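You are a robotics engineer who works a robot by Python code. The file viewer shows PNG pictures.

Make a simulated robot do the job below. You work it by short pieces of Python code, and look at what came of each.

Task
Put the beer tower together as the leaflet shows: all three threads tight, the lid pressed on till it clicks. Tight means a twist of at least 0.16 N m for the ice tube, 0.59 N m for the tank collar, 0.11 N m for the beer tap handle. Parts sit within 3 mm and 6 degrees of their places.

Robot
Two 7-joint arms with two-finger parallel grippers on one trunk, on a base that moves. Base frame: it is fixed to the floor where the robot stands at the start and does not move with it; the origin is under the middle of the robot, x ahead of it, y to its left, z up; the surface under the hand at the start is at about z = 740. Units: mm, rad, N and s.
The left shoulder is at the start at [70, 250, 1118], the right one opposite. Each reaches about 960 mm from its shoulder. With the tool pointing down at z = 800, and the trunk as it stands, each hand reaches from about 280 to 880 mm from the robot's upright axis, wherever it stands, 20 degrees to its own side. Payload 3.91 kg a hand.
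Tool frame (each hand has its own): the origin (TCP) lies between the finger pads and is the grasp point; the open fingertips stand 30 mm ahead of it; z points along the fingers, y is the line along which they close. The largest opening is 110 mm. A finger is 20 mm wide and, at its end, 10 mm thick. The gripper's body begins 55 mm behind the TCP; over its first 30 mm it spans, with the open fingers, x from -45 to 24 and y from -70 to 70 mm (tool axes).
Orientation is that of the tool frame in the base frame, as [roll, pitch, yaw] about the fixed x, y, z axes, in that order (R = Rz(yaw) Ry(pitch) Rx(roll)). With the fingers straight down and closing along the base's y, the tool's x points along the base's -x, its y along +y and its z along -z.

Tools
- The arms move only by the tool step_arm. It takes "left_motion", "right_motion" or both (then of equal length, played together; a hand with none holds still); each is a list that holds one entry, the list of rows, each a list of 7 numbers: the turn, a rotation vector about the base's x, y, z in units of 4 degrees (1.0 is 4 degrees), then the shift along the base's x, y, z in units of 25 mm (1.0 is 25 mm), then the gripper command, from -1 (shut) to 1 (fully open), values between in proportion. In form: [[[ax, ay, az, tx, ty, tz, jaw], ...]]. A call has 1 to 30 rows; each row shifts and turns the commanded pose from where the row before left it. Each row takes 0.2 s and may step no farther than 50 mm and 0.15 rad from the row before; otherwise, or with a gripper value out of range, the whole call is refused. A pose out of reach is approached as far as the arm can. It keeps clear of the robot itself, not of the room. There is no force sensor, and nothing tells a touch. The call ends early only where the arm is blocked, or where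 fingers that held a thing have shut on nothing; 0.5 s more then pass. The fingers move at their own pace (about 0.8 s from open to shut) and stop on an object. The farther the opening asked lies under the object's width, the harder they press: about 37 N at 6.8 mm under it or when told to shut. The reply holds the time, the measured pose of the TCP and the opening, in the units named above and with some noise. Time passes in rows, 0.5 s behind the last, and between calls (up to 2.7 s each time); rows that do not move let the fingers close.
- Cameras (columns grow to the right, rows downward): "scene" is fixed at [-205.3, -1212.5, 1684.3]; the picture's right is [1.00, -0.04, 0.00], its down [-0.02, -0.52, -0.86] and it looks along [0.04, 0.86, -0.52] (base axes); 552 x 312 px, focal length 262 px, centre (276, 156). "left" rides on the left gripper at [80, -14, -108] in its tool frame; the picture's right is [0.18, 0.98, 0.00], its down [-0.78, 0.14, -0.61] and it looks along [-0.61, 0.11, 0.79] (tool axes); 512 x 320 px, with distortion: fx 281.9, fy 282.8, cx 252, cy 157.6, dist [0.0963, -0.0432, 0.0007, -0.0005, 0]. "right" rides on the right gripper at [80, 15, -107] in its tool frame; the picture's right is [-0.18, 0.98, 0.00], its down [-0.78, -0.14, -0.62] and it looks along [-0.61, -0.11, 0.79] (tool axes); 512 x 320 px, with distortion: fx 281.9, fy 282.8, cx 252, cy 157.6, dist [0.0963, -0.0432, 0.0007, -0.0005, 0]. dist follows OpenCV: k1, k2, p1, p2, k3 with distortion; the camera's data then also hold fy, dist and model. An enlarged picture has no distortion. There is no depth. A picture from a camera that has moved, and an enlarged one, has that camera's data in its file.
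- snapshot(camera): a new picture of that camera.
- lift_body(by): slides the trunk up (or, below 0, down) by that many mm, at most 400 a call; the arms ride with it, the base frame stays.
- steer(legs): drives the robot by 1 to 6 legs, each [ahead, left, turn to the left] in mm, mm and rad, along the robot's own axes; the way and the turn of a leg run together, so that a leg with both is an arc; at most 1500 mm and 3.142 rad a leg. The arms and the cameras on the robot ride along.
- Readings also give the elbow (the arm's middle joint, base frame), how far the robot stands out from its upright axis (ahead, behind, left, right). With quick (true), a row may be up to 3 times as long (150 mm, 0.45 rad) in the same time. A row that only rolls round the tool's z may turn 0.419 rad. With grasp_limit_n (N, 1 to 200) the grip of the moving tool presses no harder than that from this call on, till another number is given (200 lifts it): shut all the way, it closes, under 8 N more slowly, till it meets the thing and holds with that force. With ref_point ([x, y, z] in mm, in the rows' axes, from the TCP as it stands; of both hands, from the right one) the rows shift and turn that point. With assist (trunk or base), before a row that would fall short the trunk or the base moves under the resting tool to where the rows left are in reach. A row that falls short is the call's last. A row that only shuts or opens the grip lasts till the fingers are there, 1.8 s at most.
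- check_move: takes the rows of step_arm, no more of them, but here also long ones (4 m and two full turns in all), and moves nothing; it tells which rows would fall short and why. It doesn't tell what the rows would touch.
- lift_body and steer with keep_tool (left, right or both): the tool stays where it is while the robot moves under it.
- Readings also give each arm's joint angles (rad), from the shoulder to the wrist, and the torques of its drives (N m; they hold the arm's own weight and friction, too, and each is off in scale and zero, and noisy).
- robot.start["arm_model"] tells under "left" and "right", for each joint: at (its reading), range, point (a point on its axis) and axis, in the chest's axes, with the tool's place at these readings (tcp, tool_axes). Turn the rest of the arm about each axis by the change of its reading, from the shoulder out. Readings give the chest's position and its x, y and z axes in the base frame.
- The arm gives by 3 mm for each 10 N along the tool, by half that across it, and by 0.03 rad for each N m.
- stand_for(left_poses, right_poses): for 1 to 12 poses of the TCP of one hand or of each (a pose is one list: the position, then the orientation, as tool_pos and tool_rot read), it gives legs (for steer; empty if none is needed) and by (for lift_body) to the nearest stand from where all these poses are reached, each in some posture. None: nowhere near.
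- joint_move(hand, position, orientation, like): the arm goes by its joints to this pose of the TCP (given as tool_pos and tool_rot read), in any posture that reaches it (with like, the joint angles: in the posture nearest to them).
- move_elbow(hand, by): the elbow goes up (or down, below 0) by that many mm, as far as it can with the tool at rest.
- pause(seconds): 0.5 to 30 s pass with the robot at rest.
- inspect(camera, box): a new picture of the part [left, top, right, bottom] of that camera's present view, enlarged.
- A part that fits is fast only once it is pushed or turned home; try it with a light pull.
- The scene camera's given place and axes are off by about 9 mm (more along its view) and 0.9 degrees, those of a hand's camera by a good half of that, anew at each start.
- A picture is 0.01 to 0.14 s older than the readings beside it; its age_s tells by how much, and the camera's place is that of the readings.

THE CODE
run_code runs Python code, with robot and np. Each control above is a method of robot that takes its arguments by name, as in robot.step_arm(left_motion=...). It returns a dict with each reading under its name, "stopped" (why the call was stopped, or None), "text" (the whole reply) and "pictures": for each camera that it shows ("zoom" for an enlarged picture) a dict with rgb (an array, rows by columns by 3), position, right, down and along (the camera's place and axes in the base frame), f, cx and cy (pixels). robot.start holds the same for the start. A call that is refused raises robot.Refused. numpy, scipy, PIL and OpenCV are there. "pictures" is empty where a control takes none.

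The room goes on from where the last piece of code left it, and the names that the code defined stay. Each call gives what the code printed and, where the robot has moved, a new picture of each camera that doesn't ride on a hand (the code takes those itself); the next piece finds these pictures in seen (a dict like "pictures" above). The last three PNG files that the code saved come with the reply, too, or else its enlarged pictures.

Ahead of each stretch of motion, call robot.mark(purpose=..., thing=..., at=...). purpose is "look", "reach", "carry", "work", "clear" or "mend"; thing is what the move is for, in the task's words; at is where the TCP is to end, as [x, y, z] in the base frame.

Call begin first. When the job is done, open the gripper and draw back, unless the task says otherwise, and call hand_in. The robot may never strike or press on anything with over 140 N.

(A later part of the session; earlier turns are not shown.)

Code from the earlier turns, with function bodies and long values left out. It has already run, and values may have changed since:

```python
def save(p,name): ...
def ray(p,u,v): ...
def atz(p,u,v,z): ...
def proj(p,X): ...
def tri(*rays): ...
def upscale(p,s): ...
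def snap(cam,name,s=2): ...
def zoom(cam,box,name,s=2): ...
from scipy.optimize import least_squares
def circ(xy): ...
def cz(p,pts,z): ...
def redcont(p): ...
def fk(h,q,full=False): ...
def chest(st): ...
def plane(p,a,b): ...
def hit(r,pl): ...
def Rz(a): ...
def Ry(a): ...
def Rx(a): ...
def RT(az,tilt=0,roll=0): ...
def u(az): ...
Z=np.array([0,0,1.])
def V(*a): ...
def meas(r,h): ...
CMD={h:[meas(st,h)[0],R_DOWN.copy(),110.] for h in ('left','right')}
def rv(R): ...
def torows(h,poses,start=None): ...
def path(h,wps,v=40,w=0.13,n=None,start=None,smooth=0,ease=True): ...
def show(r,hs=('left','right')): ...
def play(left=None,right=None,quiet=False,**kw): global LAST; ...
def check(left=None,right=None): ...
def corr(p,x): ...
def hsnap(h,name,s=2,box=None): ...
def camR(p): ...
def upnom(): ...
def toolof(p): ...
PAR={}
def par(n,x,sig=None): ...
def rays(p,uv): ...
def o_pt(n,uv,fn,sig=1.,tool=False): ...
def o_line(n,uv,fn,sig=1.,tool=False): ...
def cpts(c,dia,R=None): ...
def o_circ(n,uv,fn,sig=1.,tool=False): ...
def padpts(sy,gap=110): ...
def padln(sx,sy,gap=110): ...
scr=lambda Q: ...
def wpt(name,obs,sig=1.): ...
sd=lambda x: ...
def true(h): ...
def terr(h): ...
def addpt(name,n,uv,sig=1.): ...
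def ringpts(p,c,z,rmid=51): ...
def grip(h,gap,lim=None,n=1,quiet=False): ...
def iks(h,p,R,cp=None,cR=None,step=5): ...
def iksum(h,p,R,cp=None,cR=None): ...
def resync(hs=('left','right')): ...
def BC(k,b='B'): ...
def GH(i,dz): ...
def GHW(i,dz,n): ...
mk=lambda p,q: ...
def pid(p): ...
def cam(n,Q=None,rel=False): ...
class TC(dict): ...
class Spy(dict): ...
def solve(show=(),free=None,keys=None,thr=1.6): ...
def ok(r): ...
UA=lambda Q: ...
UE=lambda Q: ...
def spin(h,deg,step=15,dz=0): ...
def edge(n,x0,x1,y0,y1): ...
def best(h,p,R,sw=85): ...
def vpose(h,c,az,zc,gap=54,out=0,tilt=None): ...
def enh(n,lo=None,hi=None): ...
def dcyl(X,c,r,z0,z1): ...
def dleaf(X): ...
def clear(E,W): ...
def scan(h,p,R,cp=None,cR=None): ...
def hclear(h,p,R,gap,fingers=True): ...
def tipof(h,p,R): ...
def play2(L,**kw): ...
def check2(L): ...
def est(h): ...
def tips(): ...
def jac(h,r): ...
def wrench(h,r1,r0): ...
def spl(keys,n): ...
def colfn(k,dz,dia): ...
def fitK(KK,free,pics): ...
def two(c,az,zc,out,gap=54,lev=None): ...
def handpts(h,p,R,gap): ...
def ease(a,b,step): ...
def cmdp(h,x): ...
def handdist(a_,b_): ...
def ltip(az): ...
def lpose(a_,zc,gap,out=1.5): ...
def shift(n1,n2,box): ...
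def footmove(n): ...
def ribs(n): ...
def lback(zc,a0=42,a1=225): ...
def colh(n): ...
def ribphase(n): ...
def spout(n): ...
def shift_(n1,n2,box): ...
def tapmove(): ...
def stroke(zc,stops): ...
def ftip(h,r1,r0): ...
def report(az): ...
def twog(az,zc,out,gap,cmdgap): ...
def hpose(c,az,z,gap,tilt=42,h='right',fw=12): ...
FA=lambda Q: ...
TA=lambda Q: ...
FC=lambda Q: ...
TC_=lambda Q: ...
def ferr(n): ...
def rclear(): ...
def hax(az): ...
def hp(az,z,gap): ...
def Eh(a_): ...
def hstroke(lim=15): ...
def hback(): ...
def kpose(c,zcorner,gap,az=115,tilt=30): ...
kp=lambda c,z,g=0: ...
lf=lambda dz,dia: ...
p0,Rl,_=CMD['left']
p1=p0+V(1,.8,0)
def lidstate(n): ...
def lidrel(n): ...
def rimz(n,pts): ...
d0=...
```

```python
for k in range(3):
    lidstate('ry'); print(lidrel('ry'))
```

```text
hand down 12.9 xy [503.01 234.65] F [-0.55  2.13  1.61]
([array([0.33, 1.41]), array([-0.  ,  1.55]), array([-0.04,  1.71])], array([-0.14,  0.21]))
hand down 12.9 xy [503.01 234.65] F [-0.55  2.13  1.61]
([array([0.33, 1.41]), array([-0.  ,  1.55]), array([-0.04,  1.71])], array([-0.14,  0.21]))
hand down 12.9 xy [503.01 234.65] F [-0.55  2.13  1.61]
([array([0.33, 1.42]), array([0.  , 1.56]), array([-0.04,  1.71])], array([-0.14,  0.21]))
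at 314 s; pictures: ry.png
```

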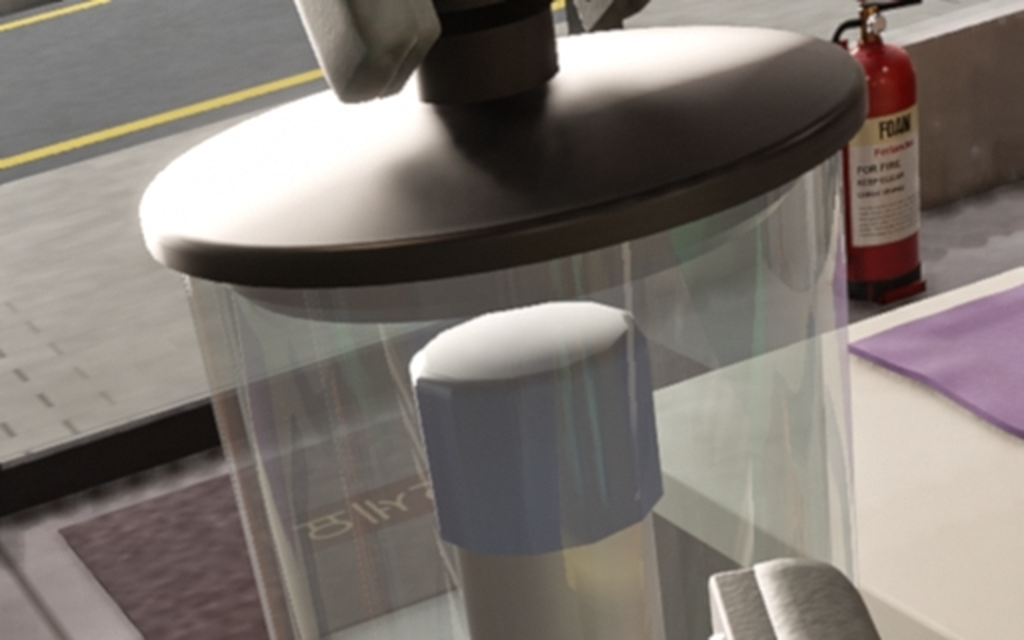

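```python
pc=CMD['left'][0].copy()
pe=pc-Rl[:,2]*130+Z*10
print(pe, Rl[:,2])
L=[(pc,Rl,55),(pc,Rl,60)]
n=5
for k in range(1,n+1):
    s=k/n; s=s*s*(3-2*s)
    L.append((pc+(pe-pc)*s,Rl,60+50*k/n))
pr,Rr,gr=CMD['right']
Rw=[(pr,Rr,110)]*len(L)
r=check(L,Rw); print(ok(r))
```

```text
[ 476.43  293.28 1265.02] [ 0.21 -0.45 -0.87]
every row is in reach
True
at 314 s; pictures: scene
```

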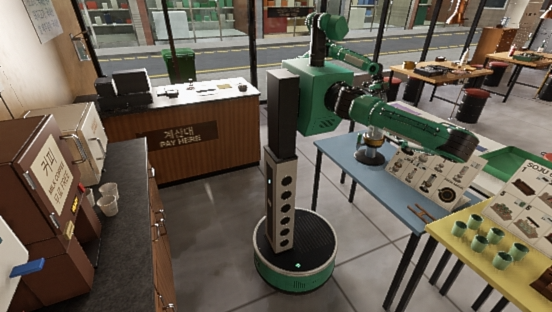

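```python
robot.mark(purpose='clear',thing='lid',at=[float(v) for v in pe])
r=play(left=[(pc,Rl,58)])
L=[]
for k in range(1,n+1):
    s=k/n; s=s*s*(3-2*s)
    L.append((pc+(pe-pc)*s,Rl,58+52*k/n))
import re
g=[v for k,v in r.items() if 'left' in k and ('open' in k or 'gap' in k or 'grip' in k)]
print(g)
r=play(left=L,right=[(pr,Rr,110)]*len(L))
hsnap('right','rz',box=[190,0,340,94]); print(lidrel('rz'))
hsnap('left','lz'); hsnap('right','rfull')
```

```text
left pos [ 504.1  233.4 1140.8] err [ 0.2  -0.97 -1.63] roterr [-0.14  0.24  0.06] gap 58.2 
   q [ 1.82  0.64 -1.86  1.89  1.9  -0.88 -0.36] tau [20.98 -1.46 10.02 -2.39  0.25  0.35 -0.07] elb [203.7, 580.8, 1371.8]
[58.2]
left pos [ 477.3  292.5 1263.3] err [ 0.87 -0.78 -1.72] roterr [-0.09 -0.13  0.21] gap 109.9 
   q [ 1.99  0.79 -1.75  1.88  2.11 -1.12 -0.46] tau [19.17 -2.93  9.51 -3.3   0.15  0.47  0.08] elb [136.9, 606.5, 1413.4]
right pos [ 485.9   20.9 1096.7] err [-4.1  0.9  1.7] roterr [ 0.06 -0.09  0.15] gap 110.3 
   q [ 1.39  1.2  -2.    2.21 -2.17 -0.43  0.14] tau [15.84  1.71  4.71  6.89 -0.5  -1.44 -0.11] elb [425.9, -500.6, 1262.0]
([array([0.38, 1.47]), array([3.94, 0.86]), array([-0.08,  1.52])], array([ 0.26, -0.12]))
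at 317 s; pictures: scene, rz.png, lz.png, rfull.png
```

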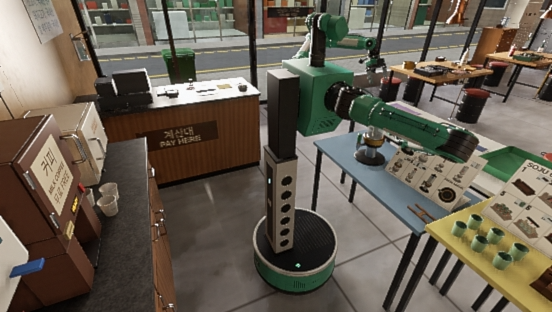

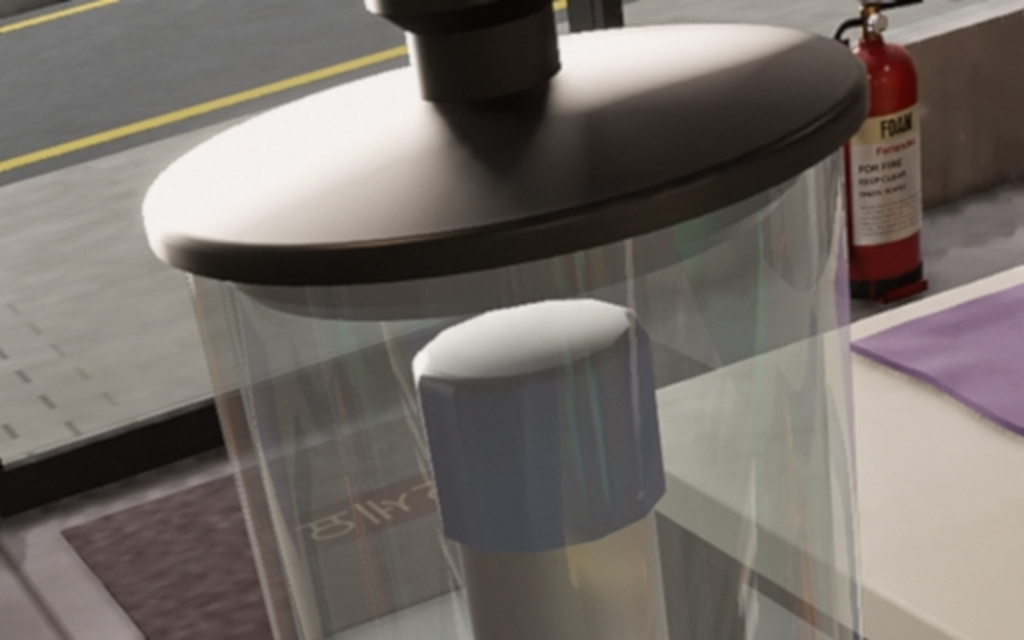

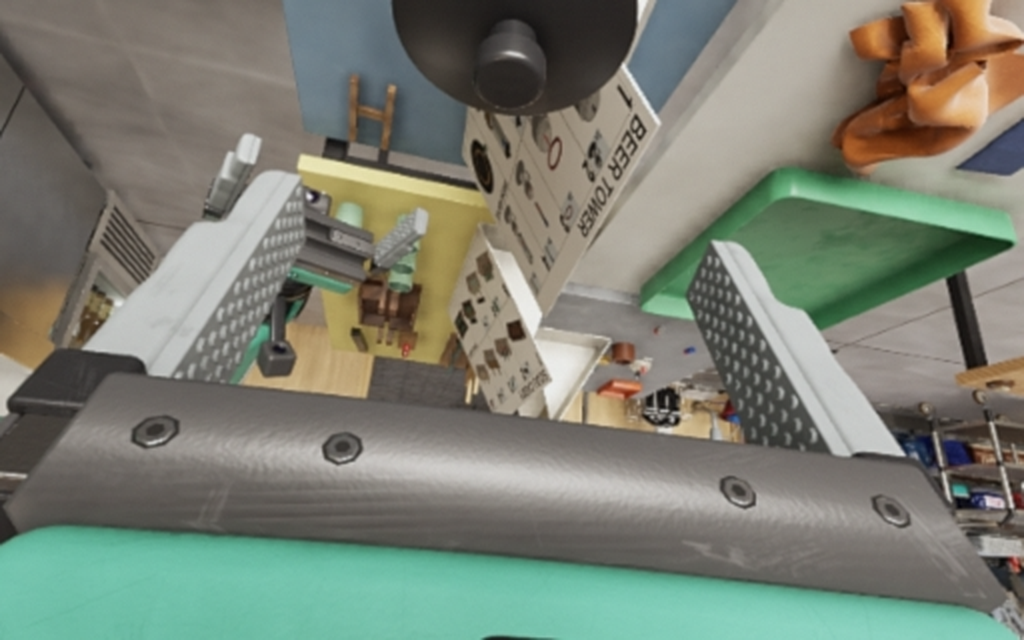

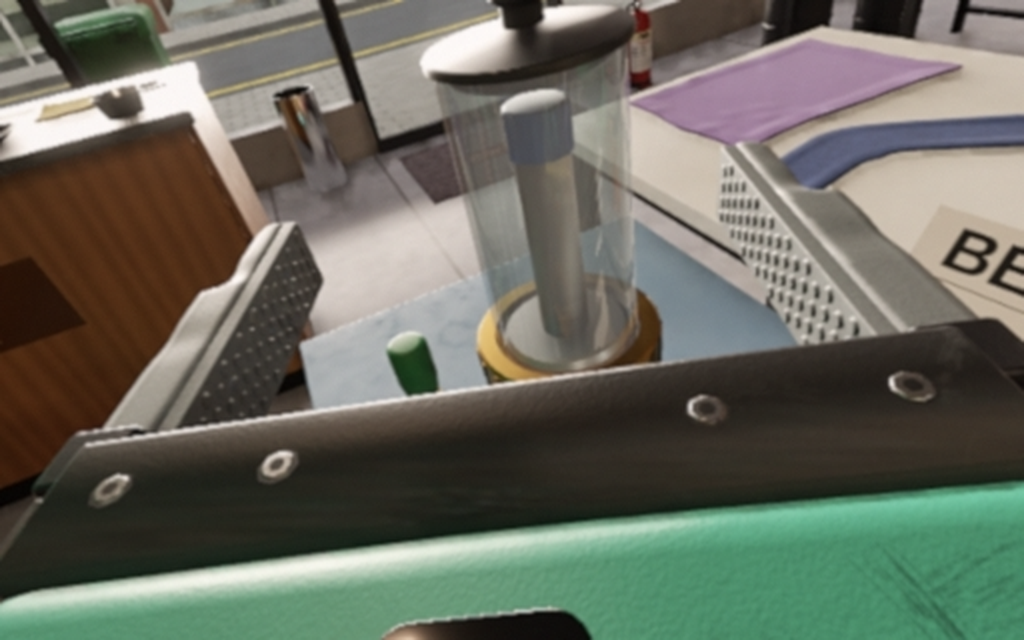

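```python
from PIL import Image
import glob,os
def ld(nm):
    f=glob.glob('**/'+nm+'.png',recursive=True) or glob.glob('/tmp/**/'+nm+'.png',recursive=True)
    return np.asarray(Image.open(f[0]).convert('L'),float)
def edge(im,x,y0,y1):
    c=im[y0:y1,x-6:x+7].mean(1); d=np.clip(np.diff(c),0,None); i=d.argmax(); a=max(i-3,0); b=i+4
    return y0+.5+(np.arange(len(d))[a:b]*d[a:b]).sum()/d[a:b].sum()
for nm,dx in (('ry',0),('rz',2)):
    im=ld(nm)
    cap=edge(im,560+dx,288,318)
    print(nm,[round(edge(im,x+dx,y0,y1)-cap,1) for x,y0,y1 in ((400,272,298),(500,258,285),(580,242,268),(700,208,236))])
zoom('scene',[330,90,450,180],'sfin')
```

```text
ry [np.float64(-18.4), np.float64(-32.0), np.float64(-48.3), np.float64(-82.7)]
rz [np.float64(-18.9), np.float64(-32.9), np.float64(-49.6), np.float64(-84.1)]
at 317 s; pictures: sfin.png
```

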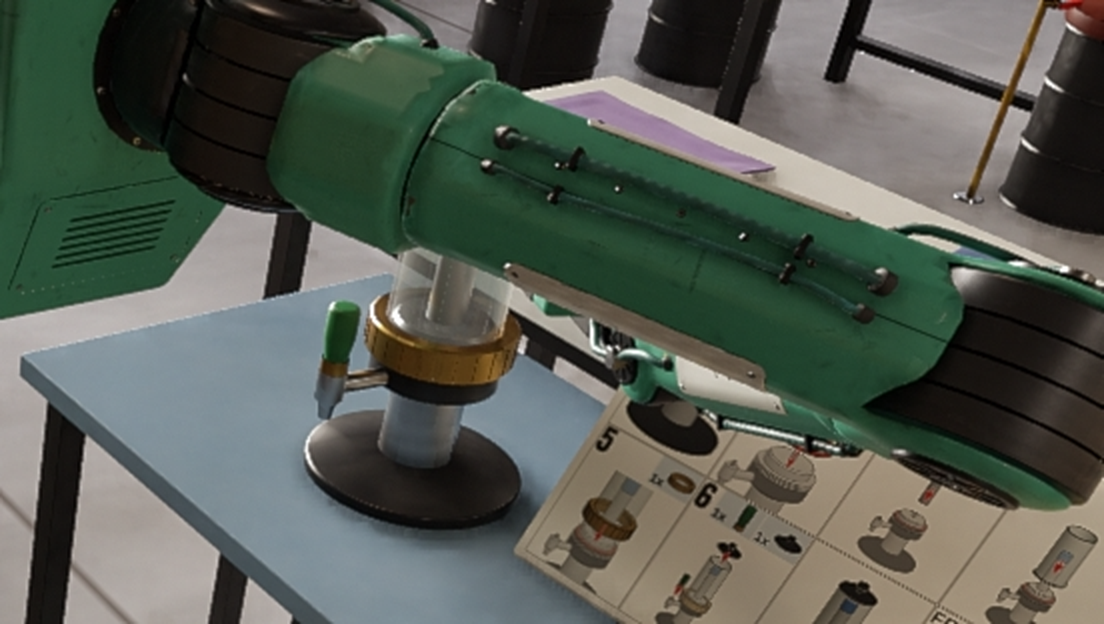

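Request:
hand_in()

```text
Handed in.
```

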